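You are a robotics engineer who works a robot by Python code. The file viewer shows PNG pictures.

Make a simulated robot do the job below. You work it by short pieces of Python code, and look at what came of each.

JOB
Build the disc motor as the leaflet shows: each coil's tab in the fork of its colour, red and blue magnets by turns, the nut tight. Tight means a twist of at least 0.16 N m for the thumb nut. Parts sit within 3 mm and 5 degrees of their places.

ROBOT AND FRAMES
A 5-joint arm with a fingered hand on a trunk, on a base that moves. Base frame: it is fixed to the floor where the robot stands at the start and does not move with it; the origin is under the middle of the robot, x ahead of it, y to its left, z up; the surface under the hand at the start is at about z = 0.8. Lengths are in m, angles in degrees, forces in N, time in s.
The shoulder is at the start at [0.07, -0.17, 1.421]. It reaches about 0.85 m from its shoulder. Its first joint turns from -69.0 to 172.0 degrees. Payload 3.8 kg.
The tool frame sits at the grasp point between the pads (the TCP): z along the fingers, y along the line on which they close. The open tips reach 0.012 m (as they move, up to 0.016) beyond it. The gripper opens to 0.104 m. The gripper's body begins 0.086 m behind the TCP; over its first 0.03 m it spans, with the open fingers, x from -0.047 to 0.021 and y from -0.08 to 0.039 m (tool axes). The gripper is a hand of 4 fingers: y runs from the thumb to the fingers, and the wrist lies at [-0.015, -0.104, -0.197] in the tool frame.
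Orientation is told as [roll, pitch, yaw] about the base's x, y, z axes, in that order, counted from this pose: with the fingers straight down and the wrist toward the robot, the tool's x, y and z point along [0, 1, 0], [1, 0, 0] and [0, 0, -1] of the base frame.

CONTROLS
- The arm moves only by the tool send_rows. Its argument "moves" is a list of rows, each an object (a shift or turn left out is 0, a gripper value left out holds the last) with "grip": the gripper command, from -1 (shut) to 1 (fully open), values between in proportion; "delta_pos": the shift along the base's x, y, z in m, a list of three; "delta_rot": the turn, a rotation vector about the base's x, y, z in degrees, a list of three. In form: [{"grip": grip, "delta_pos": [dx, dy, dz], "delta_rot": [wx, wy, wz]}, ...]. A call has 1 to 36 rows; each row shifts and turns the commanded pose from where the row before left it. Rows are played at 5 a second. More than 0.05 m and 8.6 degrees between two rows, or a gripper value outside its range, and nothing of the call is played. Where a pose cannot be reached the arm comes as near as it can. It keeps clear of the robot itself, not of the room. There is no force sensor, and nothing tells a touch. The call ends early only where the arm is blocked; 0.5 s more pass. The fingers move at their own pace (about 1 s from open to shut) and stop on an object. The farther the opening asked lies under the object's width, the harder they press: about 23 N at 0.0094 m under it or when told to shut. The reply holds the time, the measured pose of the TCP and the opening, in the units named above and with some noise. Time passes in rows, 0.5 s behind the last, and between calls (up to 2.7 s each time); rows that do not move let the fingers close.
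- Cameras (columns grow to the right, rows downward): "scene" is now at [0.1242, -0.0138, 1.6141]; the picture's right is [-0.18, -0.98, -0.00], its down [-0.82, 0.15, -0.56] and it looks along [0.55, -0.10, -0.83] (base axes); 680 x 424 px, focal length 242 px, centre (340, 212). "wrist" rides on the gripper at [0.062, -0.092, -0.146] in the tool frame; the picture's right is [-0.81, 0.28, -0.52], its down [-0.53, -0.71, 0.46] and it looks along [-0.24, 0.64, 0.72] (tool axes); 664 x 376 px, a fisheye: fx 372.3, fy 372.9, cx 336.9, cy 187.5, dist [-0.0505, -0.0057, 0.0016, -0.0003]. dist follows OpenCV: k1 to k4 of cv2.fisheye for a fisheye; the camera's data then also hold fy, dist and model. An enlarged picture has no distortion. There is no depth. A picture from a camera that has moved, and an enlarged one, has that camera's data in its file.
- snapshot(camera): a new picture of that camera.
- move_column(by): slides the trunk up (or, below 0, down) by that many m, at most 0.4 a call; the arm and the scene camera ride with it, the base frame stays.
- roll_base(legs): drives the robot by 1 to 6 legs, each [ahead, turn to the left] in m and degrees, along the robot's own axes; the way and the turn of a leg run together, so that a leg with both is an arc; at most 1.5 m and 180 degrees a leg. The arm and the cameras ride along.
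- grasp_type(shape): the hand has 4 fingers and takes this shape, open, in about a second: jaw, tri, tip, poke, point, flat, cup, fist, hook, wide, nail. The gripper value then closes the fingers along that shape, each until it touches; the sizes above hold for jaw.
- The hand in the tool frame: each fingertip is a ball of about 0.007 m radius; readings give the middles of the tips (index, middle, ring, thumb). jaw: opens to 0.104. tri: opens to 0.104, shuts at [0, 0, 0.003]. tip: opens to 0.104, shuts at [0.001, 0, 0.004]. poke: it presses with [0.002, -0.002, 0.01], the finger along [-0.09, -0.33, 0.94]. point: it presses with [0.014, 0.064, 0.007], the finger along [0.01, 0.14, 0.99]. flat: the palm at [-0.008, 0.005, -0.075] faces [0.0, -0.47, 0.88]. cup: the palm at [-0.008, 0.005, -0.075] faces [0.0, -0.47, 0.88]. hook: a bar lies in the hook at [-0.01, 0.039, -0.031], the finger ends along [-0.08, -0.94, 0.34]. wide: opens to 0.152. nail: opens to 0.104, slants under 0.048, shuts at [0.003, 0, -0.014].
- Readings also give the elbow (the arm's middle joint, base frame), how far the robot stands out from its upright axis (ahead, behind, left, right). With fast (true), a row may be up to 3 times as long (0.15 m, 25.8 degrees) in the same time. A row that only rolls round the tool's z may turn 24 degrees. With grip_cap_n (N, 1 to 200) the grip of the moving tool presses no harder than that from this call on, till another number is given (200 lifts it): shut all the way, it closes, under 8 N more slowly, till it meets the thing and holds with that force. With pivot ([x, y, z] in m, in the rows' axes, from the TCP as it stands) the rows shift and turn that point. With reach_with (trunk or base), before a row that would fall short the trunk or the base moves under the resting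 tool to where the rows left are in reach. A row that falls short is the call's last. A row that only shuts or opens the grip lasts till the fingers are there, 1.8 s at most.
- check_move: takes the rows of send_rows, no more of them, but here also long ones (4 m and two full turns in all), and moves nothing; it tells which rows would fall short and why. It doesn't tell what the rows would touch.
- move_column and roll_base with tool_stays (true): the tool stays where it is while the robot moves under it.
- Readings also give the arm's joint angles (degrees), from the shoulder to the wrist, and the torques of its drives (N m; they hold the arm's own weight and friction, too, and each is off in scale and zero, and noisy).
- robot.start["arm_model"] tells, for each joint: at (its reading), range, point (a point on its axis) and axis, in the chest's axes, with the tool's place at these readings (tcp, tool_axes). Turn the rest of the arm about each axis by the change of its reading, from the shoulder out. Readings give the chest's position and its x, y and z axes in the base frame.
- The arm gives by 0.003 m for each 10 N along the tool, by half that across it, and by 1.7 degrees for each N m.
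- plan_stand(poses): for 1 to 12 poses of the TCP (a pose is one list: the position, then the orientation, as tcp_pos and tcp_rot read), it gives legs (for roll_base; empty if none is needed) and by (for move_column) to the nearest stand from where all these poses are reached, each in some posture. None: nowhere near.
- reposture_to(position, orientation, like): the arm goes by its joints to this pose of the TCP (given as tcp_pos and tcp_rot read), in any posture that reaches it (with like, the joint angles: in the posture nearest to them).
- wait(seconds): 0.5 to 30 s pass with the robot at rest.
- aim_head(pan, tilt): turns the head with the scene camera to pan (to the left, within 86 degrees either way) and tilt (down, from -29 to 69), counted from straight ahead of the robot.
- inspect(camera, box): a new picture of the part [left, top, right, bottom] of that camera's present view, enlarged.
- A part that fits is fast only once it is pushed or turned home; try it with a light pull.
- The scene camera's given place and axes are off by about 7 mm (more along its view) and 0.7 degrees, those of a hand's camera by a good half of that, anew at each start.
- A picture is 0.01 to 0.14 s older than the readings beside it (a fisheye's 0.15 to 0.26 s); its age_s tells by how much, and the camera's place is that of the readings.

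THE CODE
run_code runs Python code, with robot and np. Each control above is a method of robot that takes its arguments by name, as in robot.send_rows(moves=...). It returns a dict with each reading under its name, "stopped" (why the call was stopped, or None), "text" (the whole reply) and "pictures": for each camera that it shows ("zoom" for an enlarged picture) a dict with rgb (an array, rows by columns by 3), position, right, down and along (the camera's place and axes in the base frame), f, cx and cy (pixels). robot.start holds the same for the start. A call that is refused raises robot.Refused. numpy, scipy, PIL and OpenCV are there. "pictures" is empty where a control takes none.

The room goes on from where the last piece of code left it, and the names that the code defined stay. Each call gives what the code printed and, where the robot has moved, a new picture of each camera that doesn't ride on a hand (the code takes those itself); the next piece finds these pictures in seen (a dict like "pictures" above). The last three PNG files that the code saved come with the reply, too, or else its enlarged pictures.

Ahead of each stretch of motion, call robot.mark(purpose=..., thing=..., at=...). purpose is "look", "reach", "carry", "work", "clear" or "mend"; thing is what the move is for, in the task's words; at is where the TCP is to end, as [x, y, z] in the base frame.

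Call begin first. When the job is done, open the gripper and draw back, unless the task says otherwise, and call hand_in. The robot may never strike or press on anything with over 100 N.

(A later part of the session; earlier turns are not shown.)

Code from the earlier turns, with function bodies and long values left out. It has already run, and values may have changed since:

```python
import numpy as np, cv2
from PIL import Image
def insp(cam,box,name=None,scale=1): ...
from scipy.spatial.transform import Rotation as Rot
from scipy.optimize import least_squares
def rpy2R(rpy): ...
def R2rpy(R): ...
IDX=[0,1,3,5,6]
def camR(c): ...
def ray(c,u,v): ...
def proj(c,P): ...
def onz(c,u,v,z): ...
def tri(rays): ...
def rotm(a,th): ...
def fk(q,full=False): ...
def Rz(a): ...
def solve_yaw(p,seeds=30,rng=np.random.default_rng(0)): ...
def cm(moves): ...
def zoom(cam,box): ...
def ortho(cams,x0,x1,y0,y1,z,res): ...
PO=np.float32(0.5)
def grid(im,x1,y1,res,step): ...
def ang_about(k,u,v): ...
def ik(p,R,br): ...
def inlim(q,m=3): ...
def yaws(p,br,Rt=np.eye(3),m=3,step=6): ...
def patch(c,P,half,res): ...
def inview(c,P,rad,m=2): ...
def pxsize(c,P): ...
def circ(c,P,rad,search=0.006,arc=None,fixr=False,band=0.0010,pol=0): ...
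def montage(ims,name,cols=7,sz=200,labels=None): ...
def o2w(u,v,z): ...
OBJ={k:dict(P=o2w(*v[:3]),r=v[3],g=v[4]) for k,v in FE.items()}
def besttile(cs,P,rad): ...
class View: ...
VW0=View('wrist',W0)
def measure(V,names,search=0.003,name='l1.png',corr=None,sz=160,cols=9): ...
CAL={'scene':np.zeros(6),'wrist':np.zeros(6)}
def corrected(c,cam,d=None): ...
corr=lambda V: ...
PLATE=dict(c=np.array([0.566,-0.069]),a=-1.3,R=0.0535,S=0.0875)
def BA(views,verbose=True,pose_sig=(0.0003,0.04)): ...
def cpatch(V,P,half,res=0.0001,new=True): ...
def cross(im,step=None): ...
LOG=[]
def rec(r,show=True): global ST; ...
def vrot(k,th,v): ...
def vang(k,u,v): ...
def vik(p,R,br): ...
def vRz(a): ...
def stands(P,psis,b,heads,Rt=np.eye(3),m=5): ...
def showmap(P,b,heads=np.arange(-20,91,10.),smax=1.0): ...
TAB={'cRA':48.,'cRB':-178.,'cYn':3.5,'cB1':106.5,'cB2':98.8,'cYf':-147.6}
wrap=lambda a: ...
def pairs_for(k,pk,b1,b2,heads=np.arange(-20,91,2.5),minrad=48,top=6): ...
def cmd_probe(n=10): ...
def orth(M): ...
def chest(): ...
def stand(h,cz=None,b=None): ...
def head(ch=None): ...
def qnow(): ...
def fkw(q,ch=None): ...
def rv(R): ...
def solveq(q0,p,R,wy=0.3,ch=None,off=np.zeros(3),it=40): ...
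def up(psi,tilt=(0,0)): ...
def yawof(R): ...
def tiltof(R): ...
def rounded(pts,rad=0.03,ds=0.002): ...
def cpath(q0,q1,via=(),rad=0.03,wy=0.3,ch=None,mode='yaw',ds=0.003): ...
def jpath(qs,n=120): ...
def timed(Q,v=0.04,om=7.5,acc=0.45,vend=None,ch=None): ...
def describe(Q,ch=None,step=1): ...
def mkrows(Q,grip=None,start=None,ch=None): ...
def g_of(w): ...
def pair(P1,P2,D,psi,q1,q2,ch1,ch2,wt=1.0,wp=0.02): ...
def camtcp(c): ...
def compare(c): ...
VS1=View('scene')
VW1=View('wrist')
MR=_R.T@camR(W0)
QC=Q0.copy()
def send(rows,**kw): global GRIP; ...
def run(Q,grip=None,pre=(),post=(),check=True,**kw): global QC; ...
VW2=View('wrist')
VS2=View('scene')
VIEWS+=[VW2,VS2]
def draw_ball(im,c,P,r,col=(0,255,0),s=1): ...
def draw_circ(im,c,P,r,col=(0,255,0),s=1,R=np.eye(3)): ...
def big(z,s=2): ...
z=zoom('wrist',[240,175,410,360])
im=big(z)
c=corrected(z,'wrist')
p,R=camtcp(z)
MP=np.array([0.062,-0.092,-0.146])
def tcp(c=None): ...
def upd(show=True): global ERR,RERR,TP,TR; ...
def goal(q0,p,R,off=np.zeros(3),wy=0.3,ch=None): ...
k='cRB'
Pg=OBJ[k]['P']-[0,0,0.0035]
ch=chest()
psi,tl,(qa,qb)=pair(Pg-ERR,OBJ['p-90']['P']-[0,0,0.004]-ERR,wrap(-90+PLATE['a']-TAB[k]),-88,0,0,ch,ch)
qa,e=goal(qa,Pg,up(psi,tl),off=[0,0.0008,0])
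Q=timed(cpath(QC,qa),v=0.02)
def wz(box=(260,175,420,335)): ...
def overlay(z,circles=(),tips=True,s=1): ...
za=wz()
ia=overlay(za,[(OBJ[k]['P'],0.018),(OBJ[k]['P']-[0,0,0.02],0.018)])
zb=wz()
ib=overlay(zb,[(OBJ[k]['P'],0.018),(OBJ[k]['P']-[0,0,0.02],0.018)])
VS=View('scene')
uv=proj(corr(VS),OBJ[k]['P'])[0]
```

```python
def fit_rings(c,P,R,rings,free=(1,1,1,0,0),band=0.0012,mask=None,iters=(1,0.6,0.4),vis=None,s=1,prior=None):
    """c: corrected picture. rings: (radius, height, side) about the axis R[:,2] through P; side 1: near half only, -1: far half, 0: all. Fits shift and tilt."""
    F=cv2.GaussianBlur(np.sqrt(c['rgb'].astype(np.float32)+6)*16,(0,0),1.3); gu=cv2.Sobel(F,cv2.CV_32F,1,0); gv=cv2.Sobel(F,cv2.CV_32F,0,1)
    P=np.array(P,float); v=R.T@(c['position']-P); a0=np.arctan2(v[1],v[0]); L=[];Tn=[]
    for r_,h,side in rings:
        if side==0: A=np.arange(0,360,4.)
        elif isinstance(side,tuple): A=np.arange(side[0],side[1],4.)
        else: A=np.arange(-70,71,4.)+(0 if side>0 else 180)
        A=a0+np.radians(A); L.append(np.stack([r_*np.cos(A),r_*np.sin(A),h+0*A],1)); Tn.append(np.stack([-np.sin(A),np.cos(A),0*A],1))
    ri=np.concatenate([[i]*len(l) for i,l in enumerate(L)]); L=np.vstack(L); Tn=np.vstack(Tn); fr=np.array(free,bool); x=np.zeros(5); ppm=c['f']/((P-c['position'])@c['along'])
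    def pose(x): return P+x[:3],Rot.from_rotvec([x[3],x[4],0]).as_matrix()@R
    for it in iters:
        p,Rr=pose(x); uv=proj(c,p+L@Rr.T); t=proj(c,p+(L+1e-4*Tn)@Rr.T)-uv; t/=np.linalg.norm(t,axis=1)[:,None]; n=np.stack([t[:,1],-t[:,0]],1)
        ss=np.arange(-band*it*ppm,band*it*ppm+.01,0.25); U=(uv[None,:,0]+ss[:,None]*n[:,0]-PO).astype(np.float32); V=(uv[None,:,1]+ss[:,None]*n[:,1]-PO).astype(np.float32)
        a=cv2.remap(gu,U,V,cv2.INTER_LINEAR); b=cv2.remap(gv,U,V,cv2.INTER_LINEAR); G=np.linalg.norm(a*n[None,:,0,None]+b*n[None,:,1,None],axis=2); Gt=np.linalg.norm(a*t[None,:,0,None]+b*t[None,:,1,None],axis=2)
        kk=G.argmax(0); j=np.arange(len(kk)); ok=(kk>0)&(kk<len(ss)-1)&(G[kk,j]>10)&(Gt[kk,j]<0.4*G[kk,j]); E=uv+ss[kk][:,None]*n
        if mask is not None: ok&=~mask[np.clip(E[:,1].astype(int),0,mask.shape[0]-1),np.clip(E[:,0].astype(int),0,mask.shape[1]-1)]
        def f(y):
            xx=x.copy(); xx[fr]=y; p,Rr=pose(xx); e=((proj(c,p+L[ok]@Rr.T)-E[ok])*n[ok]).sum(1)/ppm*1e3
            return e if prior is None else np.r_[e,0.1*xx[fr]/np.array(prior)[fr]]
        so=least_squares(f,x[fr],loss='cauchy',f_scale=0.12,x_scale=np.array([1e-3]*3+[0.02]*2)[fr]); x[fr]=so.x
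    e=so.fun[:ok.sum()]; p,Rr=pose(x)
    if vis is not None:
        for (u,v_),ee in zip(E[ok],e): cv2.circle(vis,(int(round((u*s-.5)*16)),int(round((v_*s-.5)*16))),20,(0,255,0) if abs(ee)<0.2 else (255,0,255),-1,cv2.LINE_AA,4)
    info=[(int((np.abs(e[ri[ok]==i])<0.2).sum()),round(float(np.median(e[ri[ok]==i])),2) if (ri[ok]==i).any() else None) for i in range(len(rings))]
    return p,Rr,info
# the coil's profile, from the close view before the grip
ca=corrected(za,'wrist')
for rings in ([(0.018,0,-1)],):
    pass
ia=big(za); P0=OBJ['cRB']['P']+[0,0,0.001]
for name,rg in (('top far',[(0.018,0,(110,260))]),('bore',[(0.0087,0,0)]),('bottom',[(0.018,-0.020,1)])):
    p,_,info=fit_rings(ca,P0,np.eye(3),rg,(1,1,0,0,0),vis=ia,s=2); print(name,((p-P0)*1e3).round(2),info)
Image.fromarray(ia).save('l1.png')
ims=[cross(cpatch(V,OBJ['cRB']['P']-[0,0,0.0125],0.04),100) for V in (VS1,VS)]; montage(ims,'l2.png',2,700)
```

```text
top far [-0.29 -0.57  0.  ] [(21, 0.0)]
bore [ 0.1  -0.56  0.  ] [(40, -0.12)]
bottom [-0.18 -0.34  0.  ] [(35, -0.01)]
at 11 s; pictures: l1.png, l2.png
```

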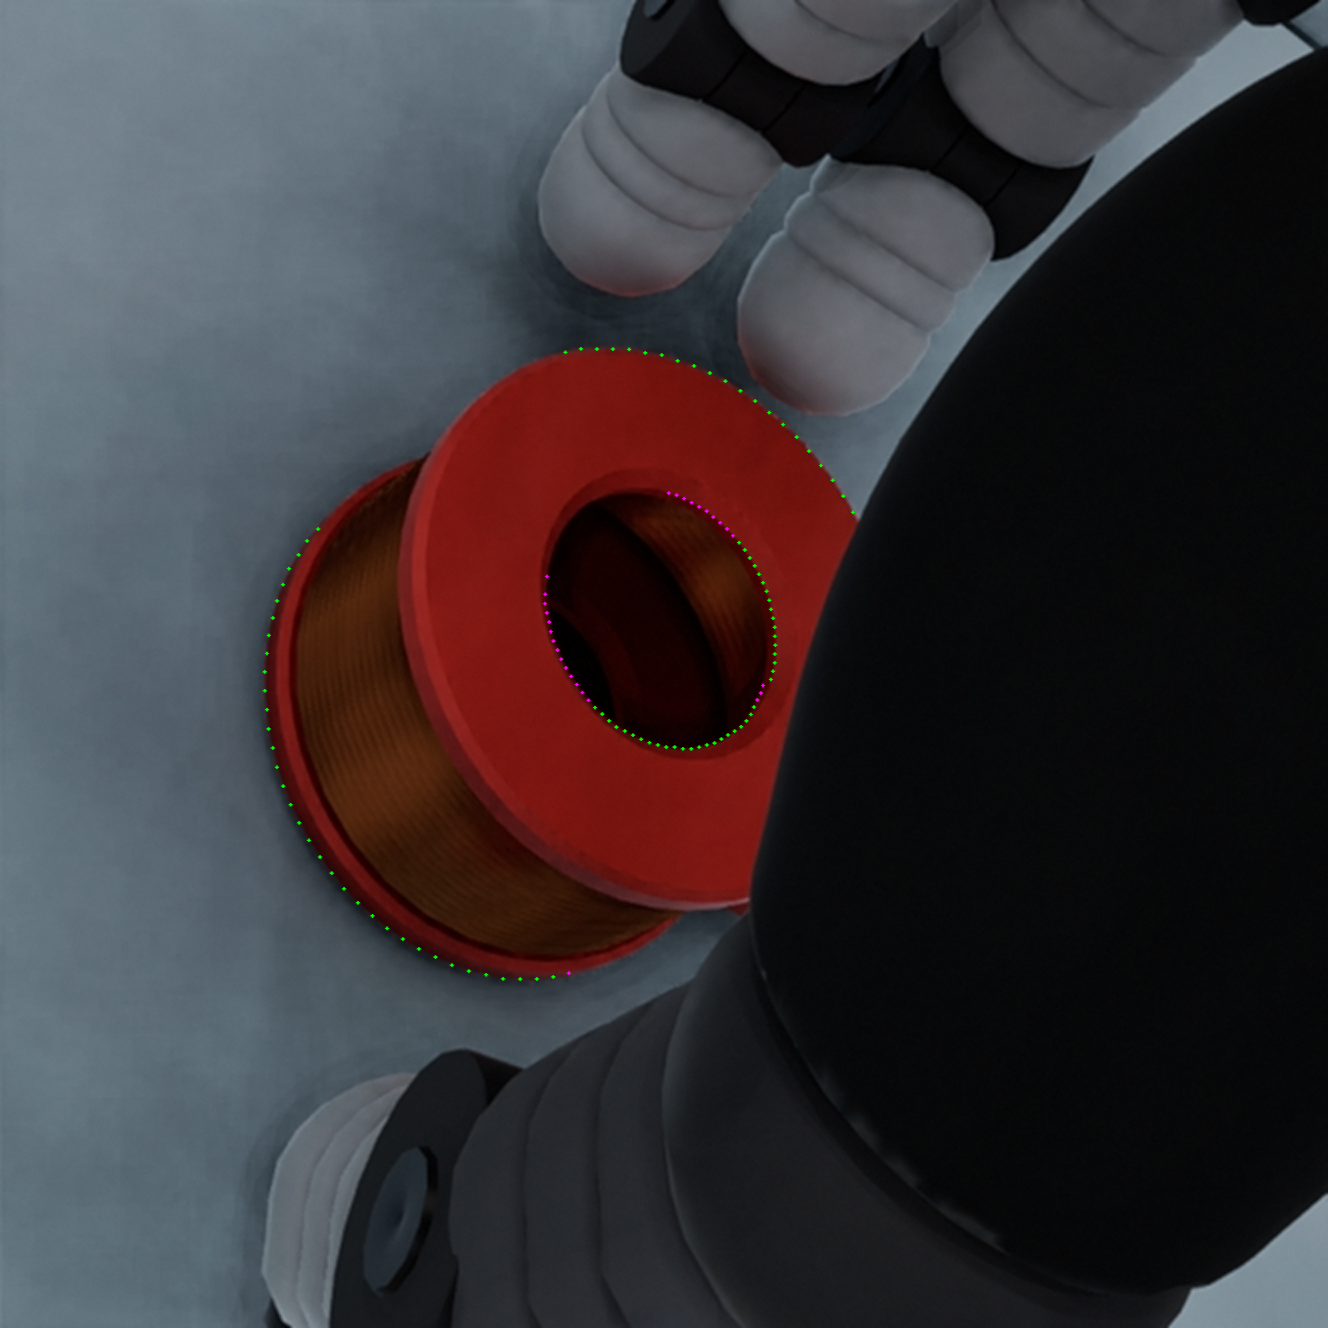

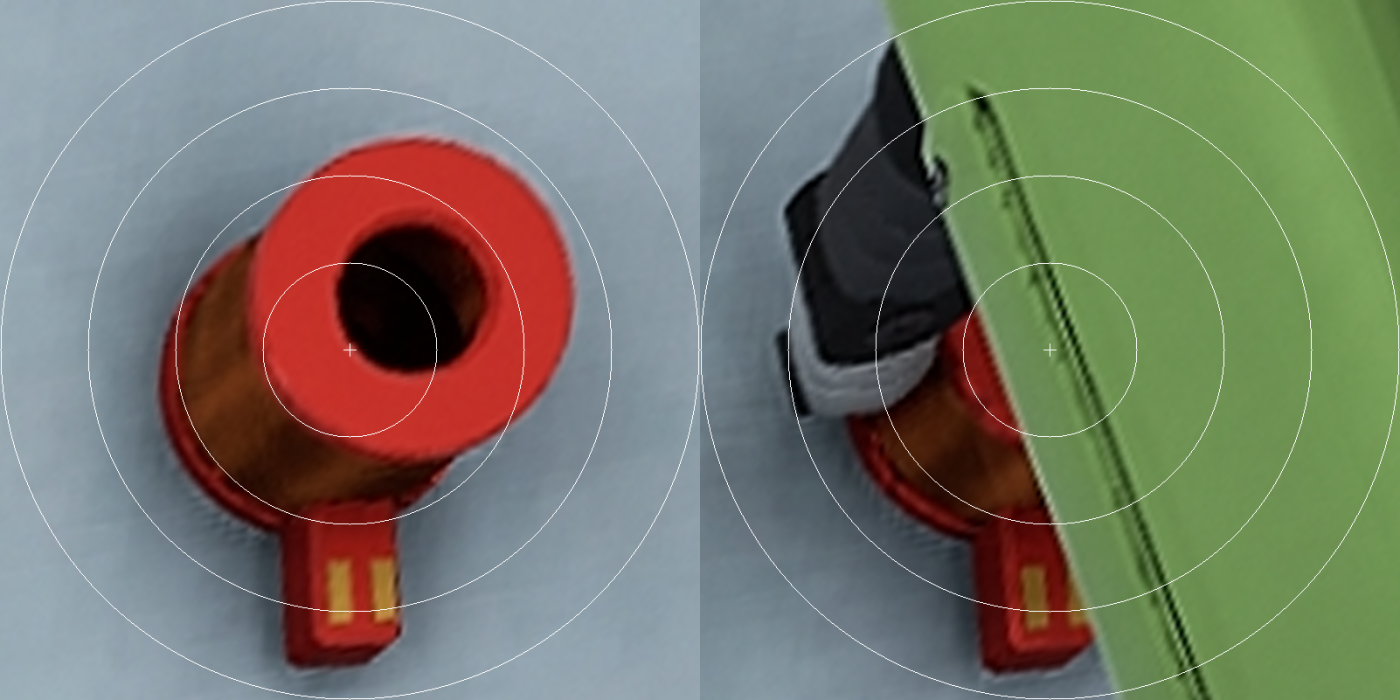

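```python
for rb,hb in ((0.0085,-0.001),(0.0085,-0.0005),(0.0084,-0.0008),(0.0086,-0.0008)):
    p,R_,info=fit_rings(ca,P0,np.eye(3),[(0.018,0,(110,260)),(rb,hb,0),(0.018,-0.020,1)],(1,1,1,0,0)); print(rb,hb,((p-P0)*1e3).round(2),info)
COIL=[(0.018,-0.0002,(100,260)),(0.0085,-0.0006,0),(0.018,-0.020,1)]
pa,Ra_,info=fit_rings(ca,P0,np.eye(3),COIL,(1,1,1,1,1)); print('before',((pa-P0)*1e3).round(2),np.degrees(rv(Ra_)).round(2),info)
cb=corrected(zb,'wrist'); ib=big(zb)
pb,Rb_,info=fit_rings(cb,pa+[0,0.0015,0],np.eye(3),COIL,(1,1,1,1,1),vis=ib,s=2); print('after',((pb-P0)*1e3).round(2),np.degrees(rv(Rb_)).round(2),info)
Image.fromarray(ib).save('l1.png')
p,R=camtcp(zb); print('in tool',(R.T@(pb-p)*1e3).round(2),(R.T@Rb_[:,2]).round(3))
```

```text
0.0085 -0.001 [-0.94 -1.49 -0.75] [(8, -0.22), (85, -0.0), (22, 0.03)]
0.0085 -0.0005 [-0.47 -0.8  -0.17] [(21, -0.05), (80, -0.05), (7, 0.33)]
0.0084 -0.0008 [0.18 0.24 1.73] [(0, -0.37), (81, -0.05), (20, 0.18)]
0.0086 -0.0008 [-1.32 -2.15 -1.92] [(21, -0.05), (82, -0.03), (9, 0.1)]
before [-0.02 -0.06  1.14] [ 1.   -0.59  0.  ] [(20, 0.01), (74, -0.04), (33, 0.03)]
after [-2.38 -1.31 -5.11] [-2.51  1.31  0.  ] [(14, 0.0), (83, 0.04), (23, -0.02)]
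in tool [-2.36  2.59  1.91] [ 0.022 -0.051 -0.998]
at 11 s; pictures: l1.png
```

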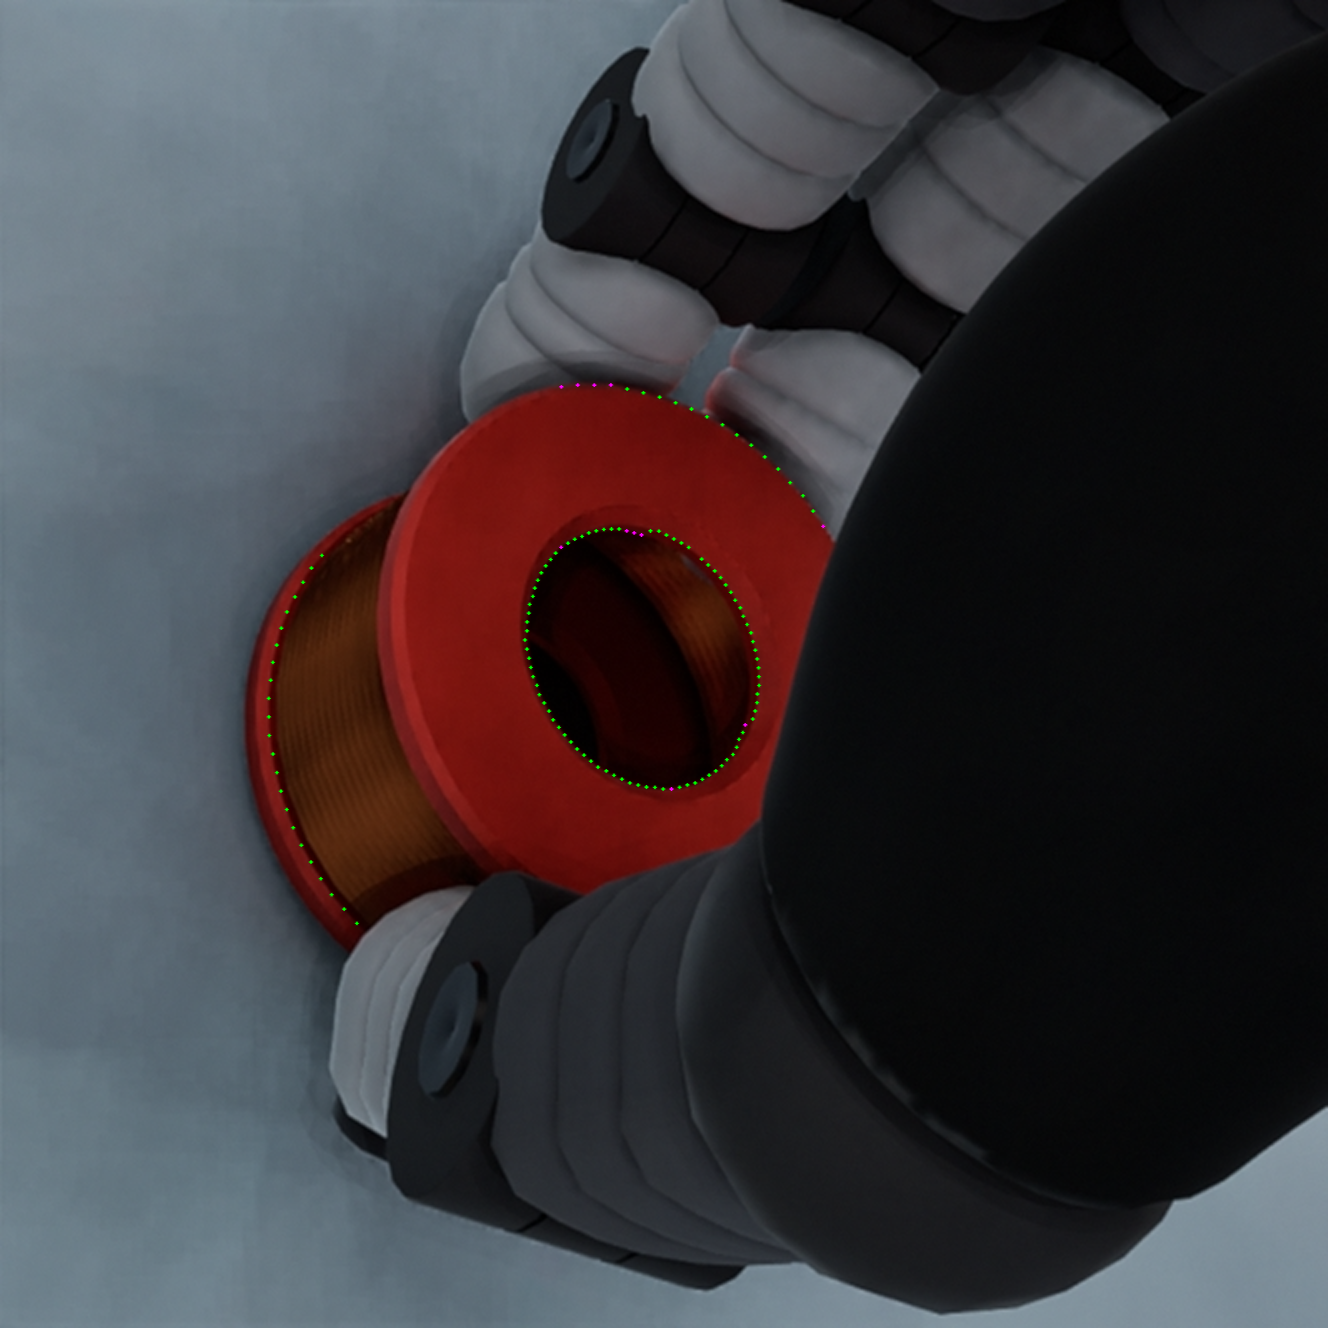

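```python
p1,_,info=fit_rings(ca,P0,np.eye(3),COIL[1:2],(1,1,0,0,0)); pa,Ra_,info=fit_rings(ca,p1,np.eye(3),COIL,(1,1,0,1,1),band=0.0006); print('before',((pa-P0)*1e3).round(2),np.degrees(rv(Ra_)).round(2),info)
ib=big(zb); p1,_,info=fit_rings(cb,pa+[0,0.0015,0],np.eye(3),COIL[1:2],(1,1,0,0,0))
pb,Rb_,info=fit_rings(cb,p1,np.eye(3),COIL,(1,1,0,1,1),band=0.0007,vis=ib,s=2); print('after',((pb-P0)*1e3).round(2),np.degrees(rv(Rb_)).round(2),info)
p,R=camtcp(zb); print('in tool',(R.T@(pb-p)*1e3).round(2),(R.T@Rb_[:,2]).round(3))
Image.fromarray(ib[300:1050,150:900]).save('l1.png')
```

```text
before [-0.47 -0.81  0.  ] [ 0.28 -0.43  0.  ] [(20, -0.01), (78, -0.0), (9, 0.09)]
after [-0.34  1.86  0.  ] [ 0.95 -0.54  0.  ] [(19, -0.03), (75, -0.01), (16, 0.16)]
in tool [-0.22 -0.55 -3.18] [-0.012  0.008 -1.   ]
at 11 s; pictures: l1.png
```

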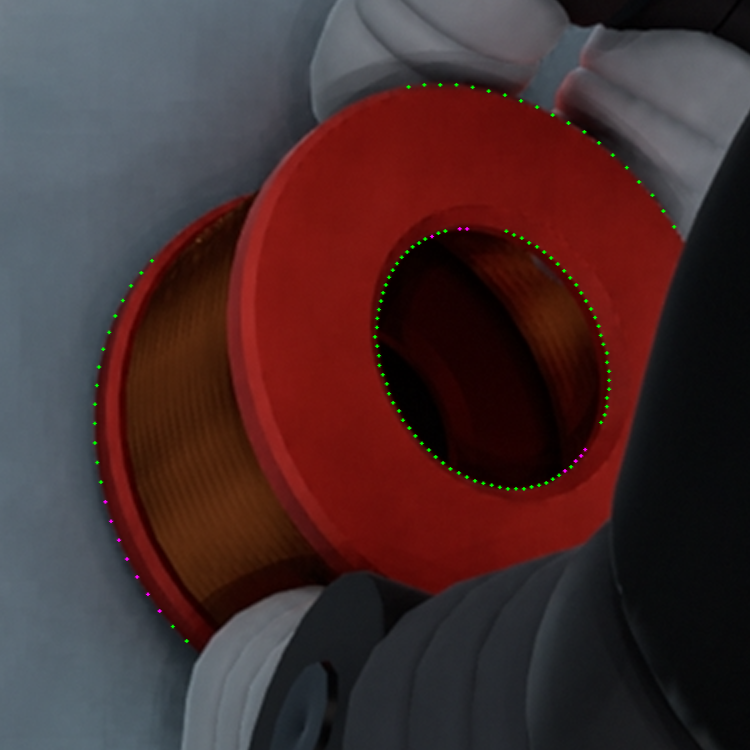

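```python
COILS=['cRA','cRB','cYn','cB1','cB2','cYf']
def remeasure(V,k,search=0.0015,pol=0):
    o=OBJ[k]; uv=proj(corr(V),o['P'])[0]; P=onz(V.base,uv[0],uv[1],o['P'][2]); c=besttile(V.tiles,P,o['r']+0.002)
    if c is None: return None
    P2,r_,inl,rms,vis=circ(c,P,o['r'],search,band=max(0.0008,1.5*pxsize(c,P)),pol=pol); V.obs[k]=(P2,r_,inl,pxsize(c,P2)); return vis,'%s r%.2f %.2f'%(k,r_*1e3,inl)
VW3=View('wrist',za,[za]); VW3.obs['cRB']=None; VIEWS.append(VW3)
for k in COILS: OBJ[k]['r']=0.0085; OBJ[k]['P'][2]=0.8195
ims=[];lab=[]
for V in VIEWS:
    for k in COILS:
        if k in V.obs:
            a=remeasure(V,k,pol=1); ims.append(a[0]); lab.append(a[1])
            if V.obs[k][2]<0.7: V.obs.pop(k)
montage(ims,'l1.png',9,160,lab)
# fingertip balls as seen in the close view (centres read off the picture's round ends)
def fitball(z,P,r=0.0069):
    c=corrected(z,'wrist'); d=P-c['position']; d/=np.linalg.norm(d); p,R=camtcp(z); a=R[:,2]-d*(d@R[:,2]); a/=np.linalg.norm(a); Rb=np.stack([a,np.cross(-d,a),-d],1)
    F=cv2.GaussianBlur(z['rgb'].astype(np.float32),(0,0),1.2); A=np.radians(np.arange(-75,76,5.)); t=np.arange(-0.001,0.001,0.00003); E=[]
    for an in A:
        u=Rb@np.array([np.cos(an),np.sin(an),0]); uv=proj(c,P+np.outer(r+t,u)).astype(np.float32)-PO; v=cv2.remap(F,uv[None,:,0],uv[None,:,1],cv2.INTER_LINEAR)[0]; g=np.linalg.norm(np.gradient(v,axis=0),axis=1); E.append((r+t[g.argmax()])*np.array([np.cos(an),np.sin(an)]))
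    E=np.array(E); s=least_squares(lambda x:np.hypot(*(E-x[:2]).T)-x[2],[0,0,r],loss='cauchy',f_scale=1e-4); return s.x*1e3
p,R=camtcp(za); tips_a=LOG[-2]['fingertips']; print([fitball(za,p+R@np.array(tips_a[i])).round(2) for i in (0,1)])
_cal=CAL['wrist'].copy(); _X=camR(za).T@(p+R@np.array([0,0.036,0.004])-za['position'])
def _dir(d): v=Rot.from_rotvec(d[3:]).as_matrix().T@(_X-d[:3]); return v[:2]/v[2]*0.2
EXTRA=[lambda s,w_,D:(_dir(w_)-_dir(_cal))/0.0005]
BA(VIEWS,2,pose_sig=(0.0002,0.02))
```

```text
[array([0.52, 0.08, 6.81]), array([0.55, 0.25, 7.08])]
cost 23.5 n 570
scene [-4.6   6.59 -5.75 -0.26  0.15 -0.32] +- [0.88 1.03 1.2  0.06 0.06 0.07]
wrist [ 1.08 -0.65  0.94  0.16 -0.15 -0.17] +- [0.45 0.4  0.66 0.05 0.06 0.06]
plate [ 0.5556 -0.0638] [0.45 0.39] -1.08 [0.0519 0.0869]
{'bear': (0.8087, 12.99), 'coil': (0.8196, 8.36), 'hub': (0.8344, 21.03), 'mag': (0.8115, 9.9), 'nut': (0.8154, 14.02), 'post': (0.835, 7.88), 'ring': (0.8157, 21.36), 'screw': (0.8154, 2.46), 'spacer': (0.8197, 6.36), 'top': (0.8977, 3.91)} sd z [1.  0.8 6.2 0.9 1.3 0.8 0.9 0.9 0.9 0.8]
scene [ 0.02 -0.    0.05 -0.    0.   -0.01] {'cYf': 0.05, 'cB1': 0.04, 'cB2': 0.12, 'cRA': 0.06, 'cRB': 0.2, 'cYn': 0.07, 'mR1': 0.04, 'mR2': 0.03, 'mR3': 0.12, 'mR4': 0.21, 'mB1': 0.06, 'mB2': 0.07, 'mB3': 0.05, 'bL': 0.05, 'bR': 0.19, 'spacer': 0.07, 'nut': 0.14, 'hub': 0.01, 'ring': 0.2, 'p30': 0.14, 'p-30': 0.11, 'p90': 0.07, 'p-90': 0.07, 'p150': 0.04, 'p-150': 0.05, 's1': 0.02, 's2': 0.12, 's3': 0.08, 's4': 0.01, 'top': 0.07}
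wrist [ 0.04  0.03 -0.21  0.   -0.01  0.01] {'cRA': 0.05, 'cRB': 0.11, 'cYn': 0.06, 'mR4': 0.07, 'mB3': 0.07, 'bR': 0.12, 'spacer': 0.02, 'nut': 0.08, 'ring': 0.07, 'p30': 0.05, 'p-30': 0.06, 'p90': 0.06, 'p-90': 0.04, 'p-150': 0.07, 's2': 0.16, 's4': 0.07}
scene [-0.02 -0.   -0.01  0.   -0.    0.  ] {'cYf': 0.05, 'cB1': 0.09, 'cB2': 0.01, 'cRA': 0.1, 'cRB': 0.06, 'cYn': 0.02, 'mR1': 0.12, 'mR2': 0.13, 'mR3': 0.01, 'mR4': 0.07, 'mB1': 0.08, 'mB2': 0.06, 'mB3': 0.05, 'bL': 0.05, 'spacer': 0.08, 'nut': 0.06, 'hub': 0.02, 'ring': 0.11, 'p30': 0.15, 'p-30': 0.07, 'p90': 0.07, 'p-90': 0.03, 'p150': 0.04, 'p-150': 0.03, 's1': 0.14, 's2': 0.09, 's3': 0.12, 's4': 0.1, 'top': 0.08}
wrist [-0.09  0.09  0.45 -0.01  0.01 -0.03] {'cB1': 0.08, 'cB2': 0.03, 'mR1': 0.02, 'mR3': 0.05, 'mR4': 0.06, 'mB1': 0.07, 'mB2': 0.03, 'mB3': 0.05, 'spacer': 0.06, 'ring': 0.08, 'p30': 0.09, 'p-30': 0.01, 'p90': 0.08, 'p-90': 0.07, 'p150': 0.07, 'p-150': 0.07, 's1': 0.13, 's2': 0.15, 's3': 0.13, 's4': 0.08, 'top': 0.11}
wrist [ 0.34 -0.25 -0.1   0.01  0.01  0.01] {'cRA': 0.08, 'cRB': 0.19, 'bR': 0.15}
scene [-0.    0.01 -0.04  0.    0.    0.  ] {'cYf': 0.01, 'cB1': 0.14, 'cB2': 0.21, 'cYn': 0.07, 'mR1': 0.15, 'mR2': 0.11, 'mR3': 0.07, 'mR4': 0.03, 'mB1': 0.11, 'mB2': 0.12, 'mB3': 0.03, 'bL': 0.01, 'spacer': 0.12, 'hub': 0.03, 'ring': 0.08, 'p30': 0.1, 'p-30': 0.05, 'p90': 0.04, 'p-90': 0.03, 'p150': 0.03, 'p-150': 0.09, 's1': 0.02, 's2': 0.11, 's3': 0.06, 's4': 0.01, 'top': 0.2}
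wrist [-0.24  0.13 -0.02 -0.   -0.01  0.  ] {'cRB': 0.16}
at 11 s; pictures: l1.png
```

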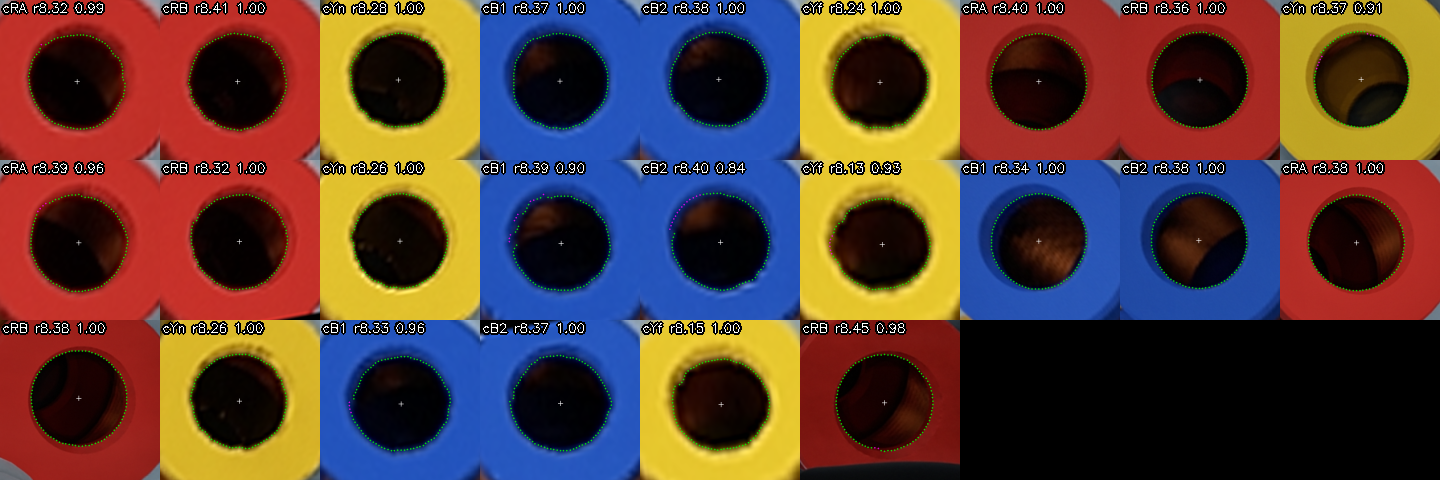

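```python
c=besttile(VW1.tiles,OBJ['p-150']['P'],0.02); c=corrected(c,'wrist',CAL['wrist']+VW1.dv)
for kk in ('p-150','p-90'):
    P=OBJ[kk]['P'].copy(); P[2]=0.8125; c=corrected(besttile(VW1.tiles,P,0.012),'wrist',CAL['wrist']+VW1.dv); p,_,info=fit_rings(c,P,np.eye(3),[(0.008,0,(-50,51))],(0,0,1,0,0),band=0.002); print(kk,p.round(4),info)
COIL=[(0.018,0.0006,(100,260)),(0.0084,0,0),(0.018,-0.019,1)]
def coil_in_hand(z,guess,name='l1.png'):
    c=corrected(z,'wrist'); p,R=camtcp(z); P=p+R@guess; vis=big(z); Rg=R@np.diag([1,-1,-1.])
    P1,r_,inl,_,_=circ(c,P,0.0084,0.003,pol=1,band=0.0008); 
    P2,R2,info=fit_rings(c,P1,Rg,COIL,(1,1,0,1,1),band=0.0009,vis=vis,s=2)
    if name: Image.fromarray(vis[200:1150,100:1050]).save(name)
    o=R.T@(P2-p); ax=R.T@R2[:,2]; print('coil in tool',(o*1e3).round(2),'axis',np.degrees(ax[:2]).round(2),'bore r %.2f'%(r_*1e3),info); return o,ax
p,R=camtcp(zb); HO,HA=coil_in_hand(zb,R.T@(np.array([0.4943,-0.4065,OBJ['cRB']['P'][2]])-p),None)
ch=chest(); psi2=yawof(TR)+wrap(-90+PLATE['a']-(-175.5)); tl=tiltof(TR)
Ph=OBJ['p-90']['P']+[0,0,0.019+0.018]
qh,e=goal(qb,Ph,up(psi2,tl),off=HO); print(psi2,e.round(2)); pe=fkw(qh)[0]; p0=fkw(QC)[0]
Q=timed(cpath(QC,qh,via=[p0+[0,0,0.075],pe+[0,-0.03,0.02]],rad=0.04)); describe(Q,step=2)
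robot.mark(purpose='carry',thing='red coil',at=(OBJ['p-90']['P']-[0,0,0.006]).tolist())
run(Q); upd()
```

```text
p-150 [ 0.5101 -0.0889  0.8129] [(26, 0.0)]
p-90 [ 0.5546 -0.1157  0.8125] [(26, 0.01)]
coil in tool [-0.23 -0.98 -2.72] axis [-0.59  0.81] bore r 8.41 [(19, -0.01), (68, -0.01), (12, 0.2)]
-3.717002249326768 [ 0.    0.   -0.   -0.07 -0.01 -0.43]
0 [ 0.495 -0.406  0.818] yaw -88.2 [ 0.5 -0.2] [  0.  35.  63. -74. 105.]
2 [ 0.495 -0.406  0.852] yaw -87.1 [-2.1 -0.2] [ -3.  37.  73. -81. 106.]
4 [ 0.504 -0.366  0.893] yaw -76.5 [-1.9 -0.3] [ -7.  39.  87. -86. 100.]
6 [ 0.514 -0.321  0.892] yaw -62.1 [ 0.9 -0. ] [ -8.  36.  92. -81.  89.]
8 [ 0.524 -0.281  0.892] yaw -47.4 [2.1 0.4] [ -8.  34.  95. -75.  77.]
10 [ 0.534 -0.237  0.891] yaw -32.6 [2.  0.7] [ -8.  31.  96. -69.  63.]
12 [ 0.547 -0.181  0.891] yaw -17.9 [1.2 0.5] [ -5.  25.  96. -64.  47.]
14 [ 0.556 -0.124  0.876] yaw -5.3 [0.6 0.1] [ -1.  18.  92. -59.  32.]
15 [ 0.556 -0.115  0.87 ] yaw -3.4 [0.5 0. ] [ -1.  17.  91. -57.  29.]
t 14.3 stop None tcp [0.552, -0.1146, 0.8695] [-0.1, 0.7, -3.3] w 0.0255 q [-1.1, 16.9, 0.0, 91.4, 0.0, -57.7, 29.3] chest [0.0005, -0.0002, 1.4215] base [0.001, -0.0006, 20.6]
q-qc [-0.47  0.06  0.59 -0.37  0.09]
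tcp [ 0.5532 -0.1146  0.8697] yaw -3.37 tilt [0.7  0.09] err [-2.56  0.25 -0.66] [0.09 0.14 0.01]
at 14 s; pictures: scene
```

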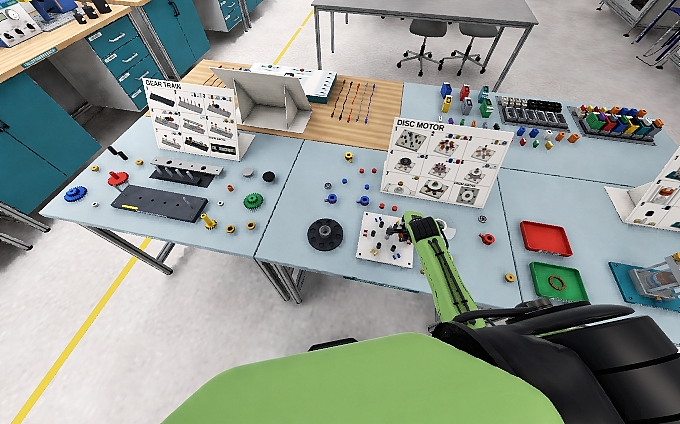

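```python
upd(); print(ST['fingertips'])
VW4=View('wrist'); measure(VW4,['p30','p-30','p90','p-90','p150','p-150','s1','s2','s3','s4','top','mR3','mR4','cB2','cB1','mB2'],0.002,'l2.png',corr)
for k,v in VW4.obs.items():
    uv=proj(VW4.base,v[0])[0]; print(k,((onz(corr(VW4),*uv,OBJ[k]['P'][2])-OBJ[k]['P'])*1e3).round(2))
z=wz(); HO2,HA2=coil_in_hand(z,HO)
Image.fromarray(VW4.base['rgb']).resize((1328,752),Image.LANCZOS).save('l3.png')
```

```text
tcp [ 0.5532 -0.1146  0.8697] yaw -3.37 tilt [0.7  0.09] err [-2.56  0.25 -0.66] [0.09 0.14 0.01]
[[0.0092, 0.0179, 0.0044], [-0.0091, 0.0192, 0.0046], [-0.0246, -0.005, -0.0655], [-0.0003, -0.0236, 0.0031]]
p30 [1.17 2.48 0.  ]
p-30 [1.08 2.62 0.  ]
p90 [1.27 2.35 0.  ]
p150 [1.35 2.25 0.  ]
p-150 [1.42 2.46 0.  ]
s1 [-2.14 -0.58  0.  ]
s3 [1.25 2.24 0.  ]
top [1.04 2.15 0.  ]
mR3 [1.2  2.89 0.  ]
mR4 [1.05 2.9  0.  ]
cB2 [1.37 2.77 0.  ]
coil in tool [-0.9  -0.08 -2.73] axis [0.16 0.27] bore r 8.41 [(17, 0.01), (63, -0.02), (5, 0.27)]
at 14 s; pictures: l2.png, l1.png, l3.png
```

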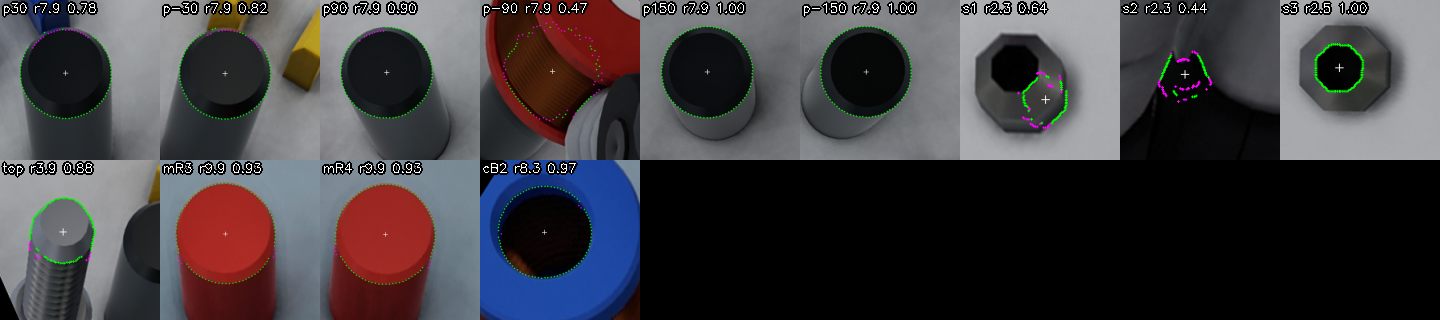

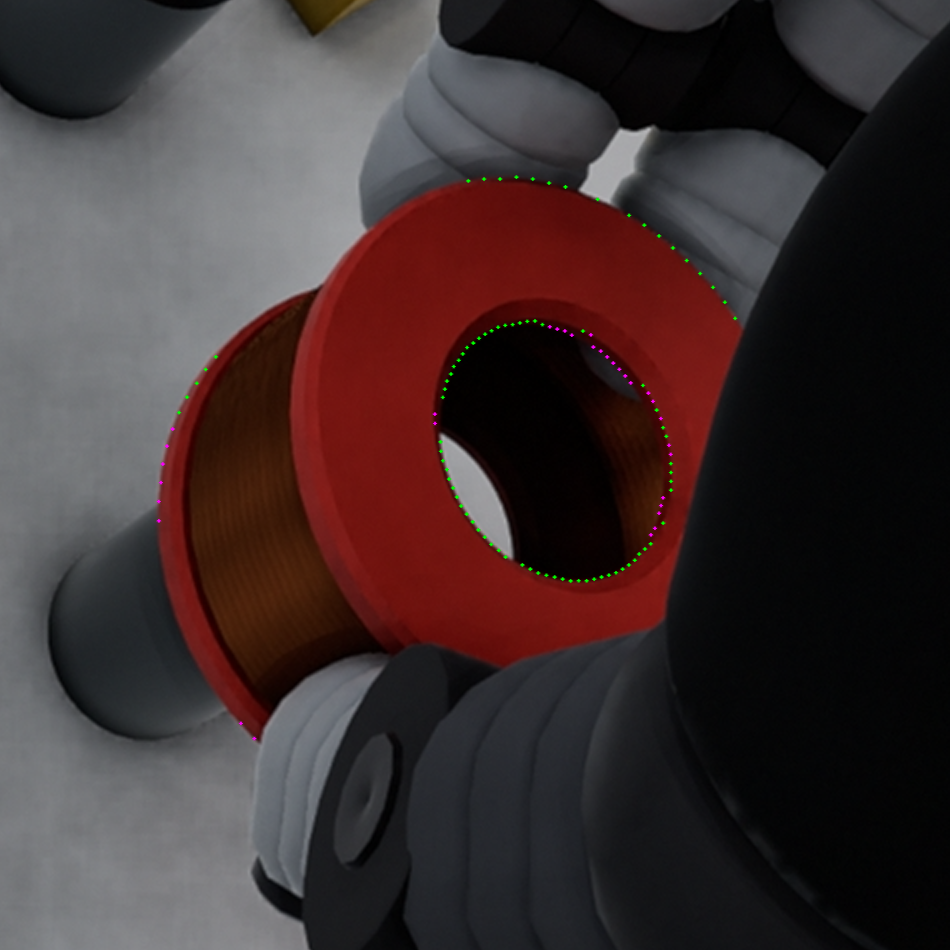

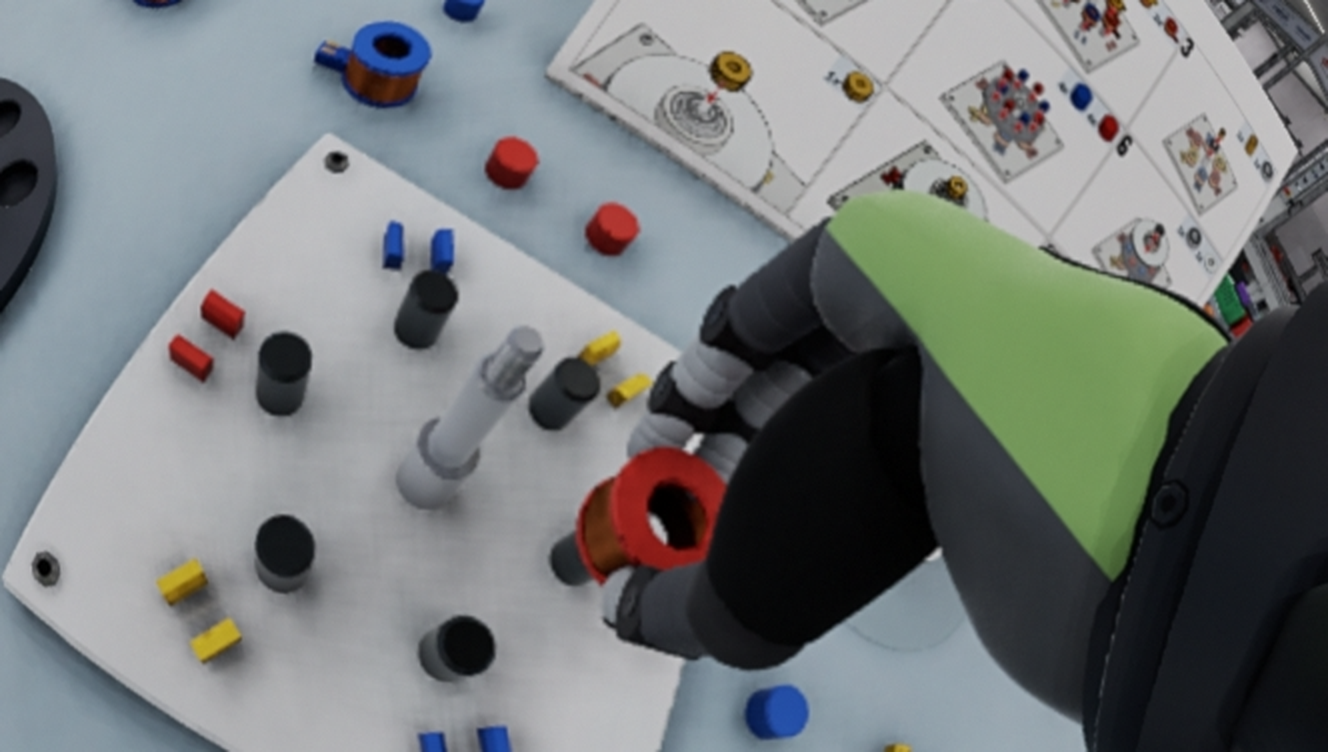

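```python
VW4.obs.pop('s1'); VIEWS.append(VW4); _keep=({k:v.copy() for k,v in CAL.items()},{k:(o['P'].copy(),o['r']) for k,o in OBJ.items()},dict(PLATE))
BA(VIEWS,1,pose_sig=(0.0002,0.02))
for V in VIEWS: print(V.cam,(V.dv*np.r_[[1e3]*3,[57.3]*3]).round(2))
BA(VIEWS,1,pose_sig=(0.001,0.1))
for V in VIEWS: print(V.cam,(camR(V.base)@V.dv[:3]*1e3).round(2),(camR(V.base)@V.dv[3:]*57.3).round(2))
compare(VW4.base)
VS=View('scene'); uv=proj(corr(VS),TP)[0]; z=insp('scene',[int(uv[0]-40),int(uv[1]-25),int(uv[0]+40),int(uv[1]+25)],'l2.png',1.5)
```

```text
cost 49.7 n 616
scene [-5.83  6.49 -9.44 -0.21  0.11 -0.26] +- [0.84 1.03 1.18 0.05 0.06 0.06]
wrist [ 0.94 -0.46  0.22  0.17 -0.08 -0.1 ] +- [0.44 0.42 0.69 0.05 0.05 0.05]
plate [ 0.5564 -0.0624] [0.38 0.39] -1.13 [0.0522 0.0873]
{'bear': (0.8079, 13.06), 'coil': (0.8189, 8.4), 'hub': (0.8343, 21.13), 'mag': (0.8105, 9.96), 'nut': (0.8146, 14.07), 'post': (0.8341, 7.93), 'ring': (0.8148, 21.46), 'screw': (0.8144, 2.48), 'spacer': (0.8188, 6.39), 'top': (0.897, 3.94)} sd z [1.  0.8 6.3 0.9 1.3 0.8 0.9 0.9 0.9 0.8]
scene [ 0.18  0.14  0.   -0.03  0.02 -0.  ]
wrist [-0.04  0.11 -0.4   0.   -0.02  0.01]
scene [-0.11 -0.07 -0.01  0.01 -0.01  0.  ]
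wrist [-0.11 -0.5   0.56  0.02  0.   -0.02]
wrist [ 0.19 -0.24 -0.09  0.01  0.    0.  ]
scene [-0.07 -0.05 -0.    0.01 -0.01  0.  ]
wrist [-0.48  0.12 -0.01 -0.   -0.01  0.  ]
wrist [ 0.49  0.85  0.06 -0.04  0.03  0.  ]
cost 14.9 n 616
scene [-6.42  5.81 -6.86 -0.23  0.22 -0.22] +- [1.69 1.48 2.5  0.08 0.11 0.14]
wrist [ 0.64 -1.02  0.41  0.08 -0.01 -0.1 ] +- [0.54 0.58 1.2  0.11 0.1  0.12]
plate [ 0.5567 -0.063 ] [1.03 0.96] -1.2 [0.052  0.0871]
{'bear': (0.8082, 13.04), 'coil': (0.8191, 8.39), 'hub': (0.8338, 21.09), 'mag': (0.811, 9.93), 'nut': (0.8147, 14.07), 'post': (0.8345, 7.91), 'ring': (0.8152, 21.42), 'screw': (0.8149, 2.47), 'spacer': (0.8192, 6.38), 'top': (0.8974, 3.93)} sd z [1.5 1.3 6.5 1.3 1.7 1.3 1.4 1.3 1.3 1.2]
scene [-0.31  0.08  0.05] [-0.01  0.02  0.  ]
wrist [-0.41 -0.15  0.32] [ 0.08 -0.01  0.02]
scene [0.07 0.14 0.  ] [ 0. -0. -0.]
wrist [ 0.72  0.44 -0.47] [-0.02 -0.03  0.05]
wrist [-0.04  0.18  0.69] [-0.01 -0.03 -0.02]
scene [-0.01  0.06 -0.08] [-0.   -0.01  0.  ]
wrist [ 0.33  0.4  -0.58] [ 0.02 -0.01  0.  ]
wrist [-0.3  -1.23  0.05] [-0.13  0.04 -0.07]
cam-read [1.23 0.04 0.19] [ 0.19 -0.01 -0.07] | model-read [ 0.44 -0.98  0.83] [ 0.01  0.07 -0.09]
at 14 s; pictures: l2.png
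```

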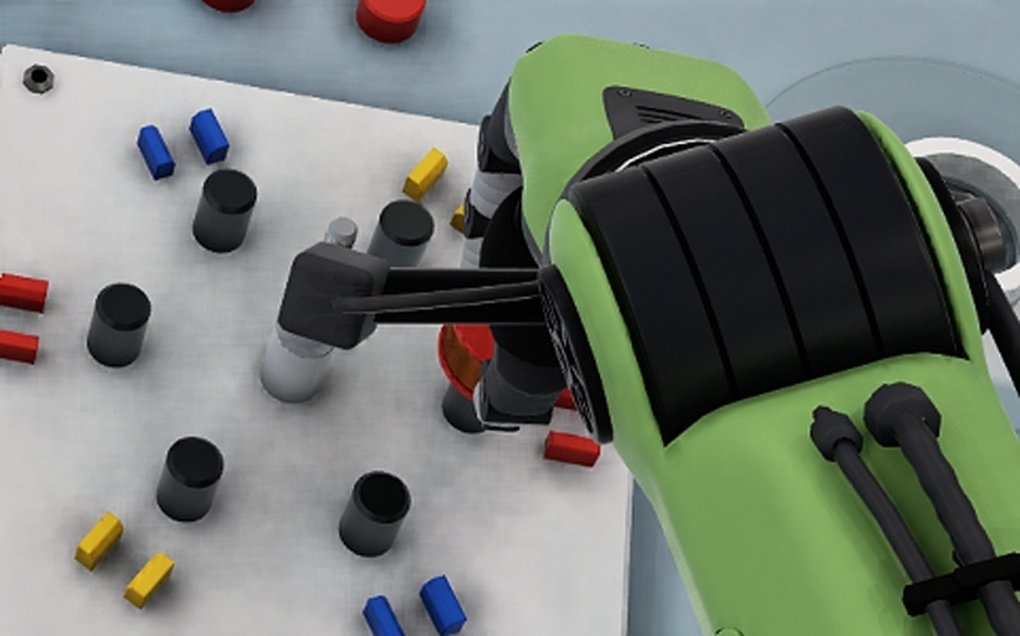

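```python
def locate(V,sig=(0.001,0.12),show=True,skip=()):
    ks=[k for k in V.obs if k not in skip]; R=camR(V.base); o=np.array(V.base['position']); X=(np.array([V.obs[k][0] for k in ks])-o)@R; d=np.linalg.norm(X,axis=1); U=X/d[:,None]
    sg=np.array([np.hypot(0.35*V.obs[k][3],0.00015) for k in ks]); D=np.array([OBJ[k]['P'] for k in ks])
    def f(dv,det=False):
        dd=CAL[V.cam]+dv; Y=(D-o-R@dd[:3])@(R@Rot.from_rotvec(dd[3:]).as_matrix()); e=Y-U*np.linalg.norm(Y,axis=1)[:,None]
        if det: return dict(zip(ks,np.round(np.linalg.norm(e,axis=1)*1e3,2).tolist()))
        return np.r_[(e/sg[:,None]).ravel(),dv[:3]/sig[0],dv[3:]/np.radians(sig[1])]
    V.dv=least_squares(f,np.zeros(6),x_scale=0.001,loss='cauchy',f_scale=2).x
    if show: print('view shift',(R@V.dv[:3]*1e3).round(2),(R@V.dv[3:]*57.3).round(2),f(V.dv,True))
def truecam(V,c=None): return corrected(c or V.base,V.cam,CAL[V.cam]+getattr(V,'dv',np.zeros(6)))
def truetcp(V):
    c=truecam(V); Rm=MR@Rot.from_rotvec(CAL['wrist'][3:]).as_matrix(); pm=MP+MR@CAL['wrist'][:3]; R=camR(c)@Rm.T; return c['position']-R@pm,R
def updv(V):
    global ERR,RERR,TP,TR
    TP,TR=truetcp(V); pc,Rc=fkw(QC); ERR=TP-pc; RERR=TR@Rc.T; pj=fkw(qnow())[0]
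    print('true tcp',TP.round(4),'yaw %.2f'%yawof(TR),'tilt',tiltof(TR).round(2),'err',(ERR*1e3).round(2),np.degrees(rv(RERR)).round(2),'true-joints',((TP-pj)*1e3).round(2),'true-read',((TP-ST['tcp_pos'])*1e3).round(2))
locate(VW4); updv(VW4)
p,R,e=cmd_probe(); print('cmd',((p-fkw(QC)[0])*1e3).round(2),np.degrees(rv(R@fkw(QC)[1].T)).round(2),e)
for V,L in ((VW0,LOG[0]),(VW1,LOG[3]),(VW2,LOG[4]),(VW3,LOG[5])):
    p,R=truetcp(V); chh=(np.array(L['chest position']),orth(np.array(L['chest axes']).T)); print(L['clock'],'true-joints',((p-fkw(np.array(L['joint angles'])[IDX],chh)[0])*1e3).round(2),'true-read',((p-L['tcp_pos'])*1e3).round(2),'true-cam',((p-camtcp(V.base)[0])*1e3).round(2))
```

```text
view shift [-0.3  -1.17  0.09] [-0.15  0.04 -0.07] {'p30': 0.01, 'p-30': 0.03, 'p90': 0.03, 'p150': 0.02, 'p-150': 0.04, 's3': 0.03, 'top': 0.06, 'mR3': 0.06, 'mR4': 0.02, 'cB2': 0.04}
true tcp [ 0.5527 -0.1162  0.8699] yaw -3.44 tilt [ 0.73 -0.06] err [-3.05 -1.41 -0.46] [-0.06  0.18 -0.06] true-joints [ 0.3  -0.64 -0.44] true-read [ 0.74 -1.62  0.39]
cmd [-0.19 -0.24 -0.57] [ 0.59 -0.19 -0.33] 0.0004501055713570373
0.0 true-joints [-1.41  0.86 -1.41] true-read [-2.34  0.79 -0.44] true-cam [-0.36  0.09  0.25]
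3.5 true-joints [ 0.06  0.91 -1.22] true-read [-0.79  1.37  0.18] true-cam [ 0.81  0.47 -0.41]
7.6 true-joints [0.51 0.99 0.4 ] true-read [0.74 1.36 0.92] true-cam [0.01 0.17 0.68]
9.1 true-joints [-0.13  1.52 -1.62] true-read [-0.16  1.22 -0.57] true-cam [ 0.37  0.45 -0.63]
at 14 s; pictures: scene
```

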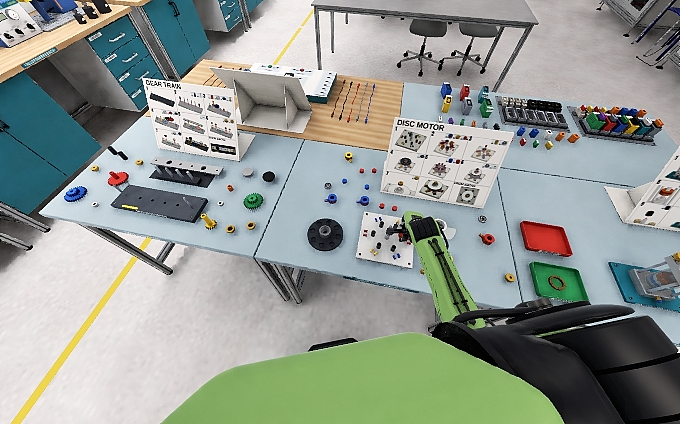

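```python
PLF=['p30','p-30','p90','p-90','p150','p-150','s1','s2','s3','s4','mR3','mR4']
def see(names=None,skip=(),name='l2.png',search=0.003,minq=0.72):
    V=View('wrist'); measure(V,[k for k in (names or PLF) if k not in skip],search,name,corr)
    for k in list(V.obs):
        if V.obs[k][2]<minq or abs(V.obs[k][1]-OBJ[k]['r'])>0.00025+0.01*OBJ[k]['r']: V.obs.pop(k)
    locate(V); updv(V); return V
HO=HO2; post=OBJ['p-90']['P'].copy(); psi2=-3.7
q1,e=goal(QC,np.r_[post[:2],0.858],up(psi2,(0.4,0)),off=HO); print(e.round(2))
run(timed(cpath(QC,q1),v=0.01))
V=see(skip=('p-90','s2','s4')); z=wz(); HO,HA=coil_in_hand(z,HO); print('coil-post',((TP+TR@HO-post)*1e3).round(2))
P=np.r_[OBJ['p150']['P'][:2]+0.027*np.array([np.cos(np.radians(148.8)),np.sin(np.radians(148.8))]),0.8125]; Image.fromarray(big(V.get(P,0.02),1.5)).save('l3.png')
```

```text
[ 0.    0.   -0.   -0.17 -0.03 -1.09]
t 15.5 stop None tcp [0.5571, -0.1141, 0.8554] [0.3, 0.3, -2.7] w 0.0255 q [-0.2, 16.2, 0.0, 87.5, 0.0, -54.0, 28.4] chest [0.0002, -0.0003, 1.4215] base [0.001, -0.0006, 20.6]
q-qc [-0.27  0.05  0.42 -0.26  0.29]
view shift [ 0.72 -0.13 -0.4 ] [-0.02 -0.05 -0.05] {'p30': 0.05, 'p-30': 0.05, 'p90': 0.03, 'p150': 0.03, 'p-150': 0.02, 's1': 0.01, 's3': 0.07, 'mR3': 0.05, 'mR4': 0.05}
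true tcp [ 0.5571 -0.1133  0.8555] yaw -2.75 tilt [0.4  0.36] err [-1.43 -0.5  -0.37] [ 0.14  0.1  -0.21] true-joints [ 0.25 -0.21 -0.84] true-read [0.05 0.8  0.06]
coil in tool [-0.89 -0.1  -2.73] axis [0.53 0.03] bore r 8.44 [(18, 0.01), (66, -0.01), (4, 0.06)]
coil-post [ 1.41  0.86 23.65]
at 15 s; pictures: scene, l2.png, l1.png, l3.png
```

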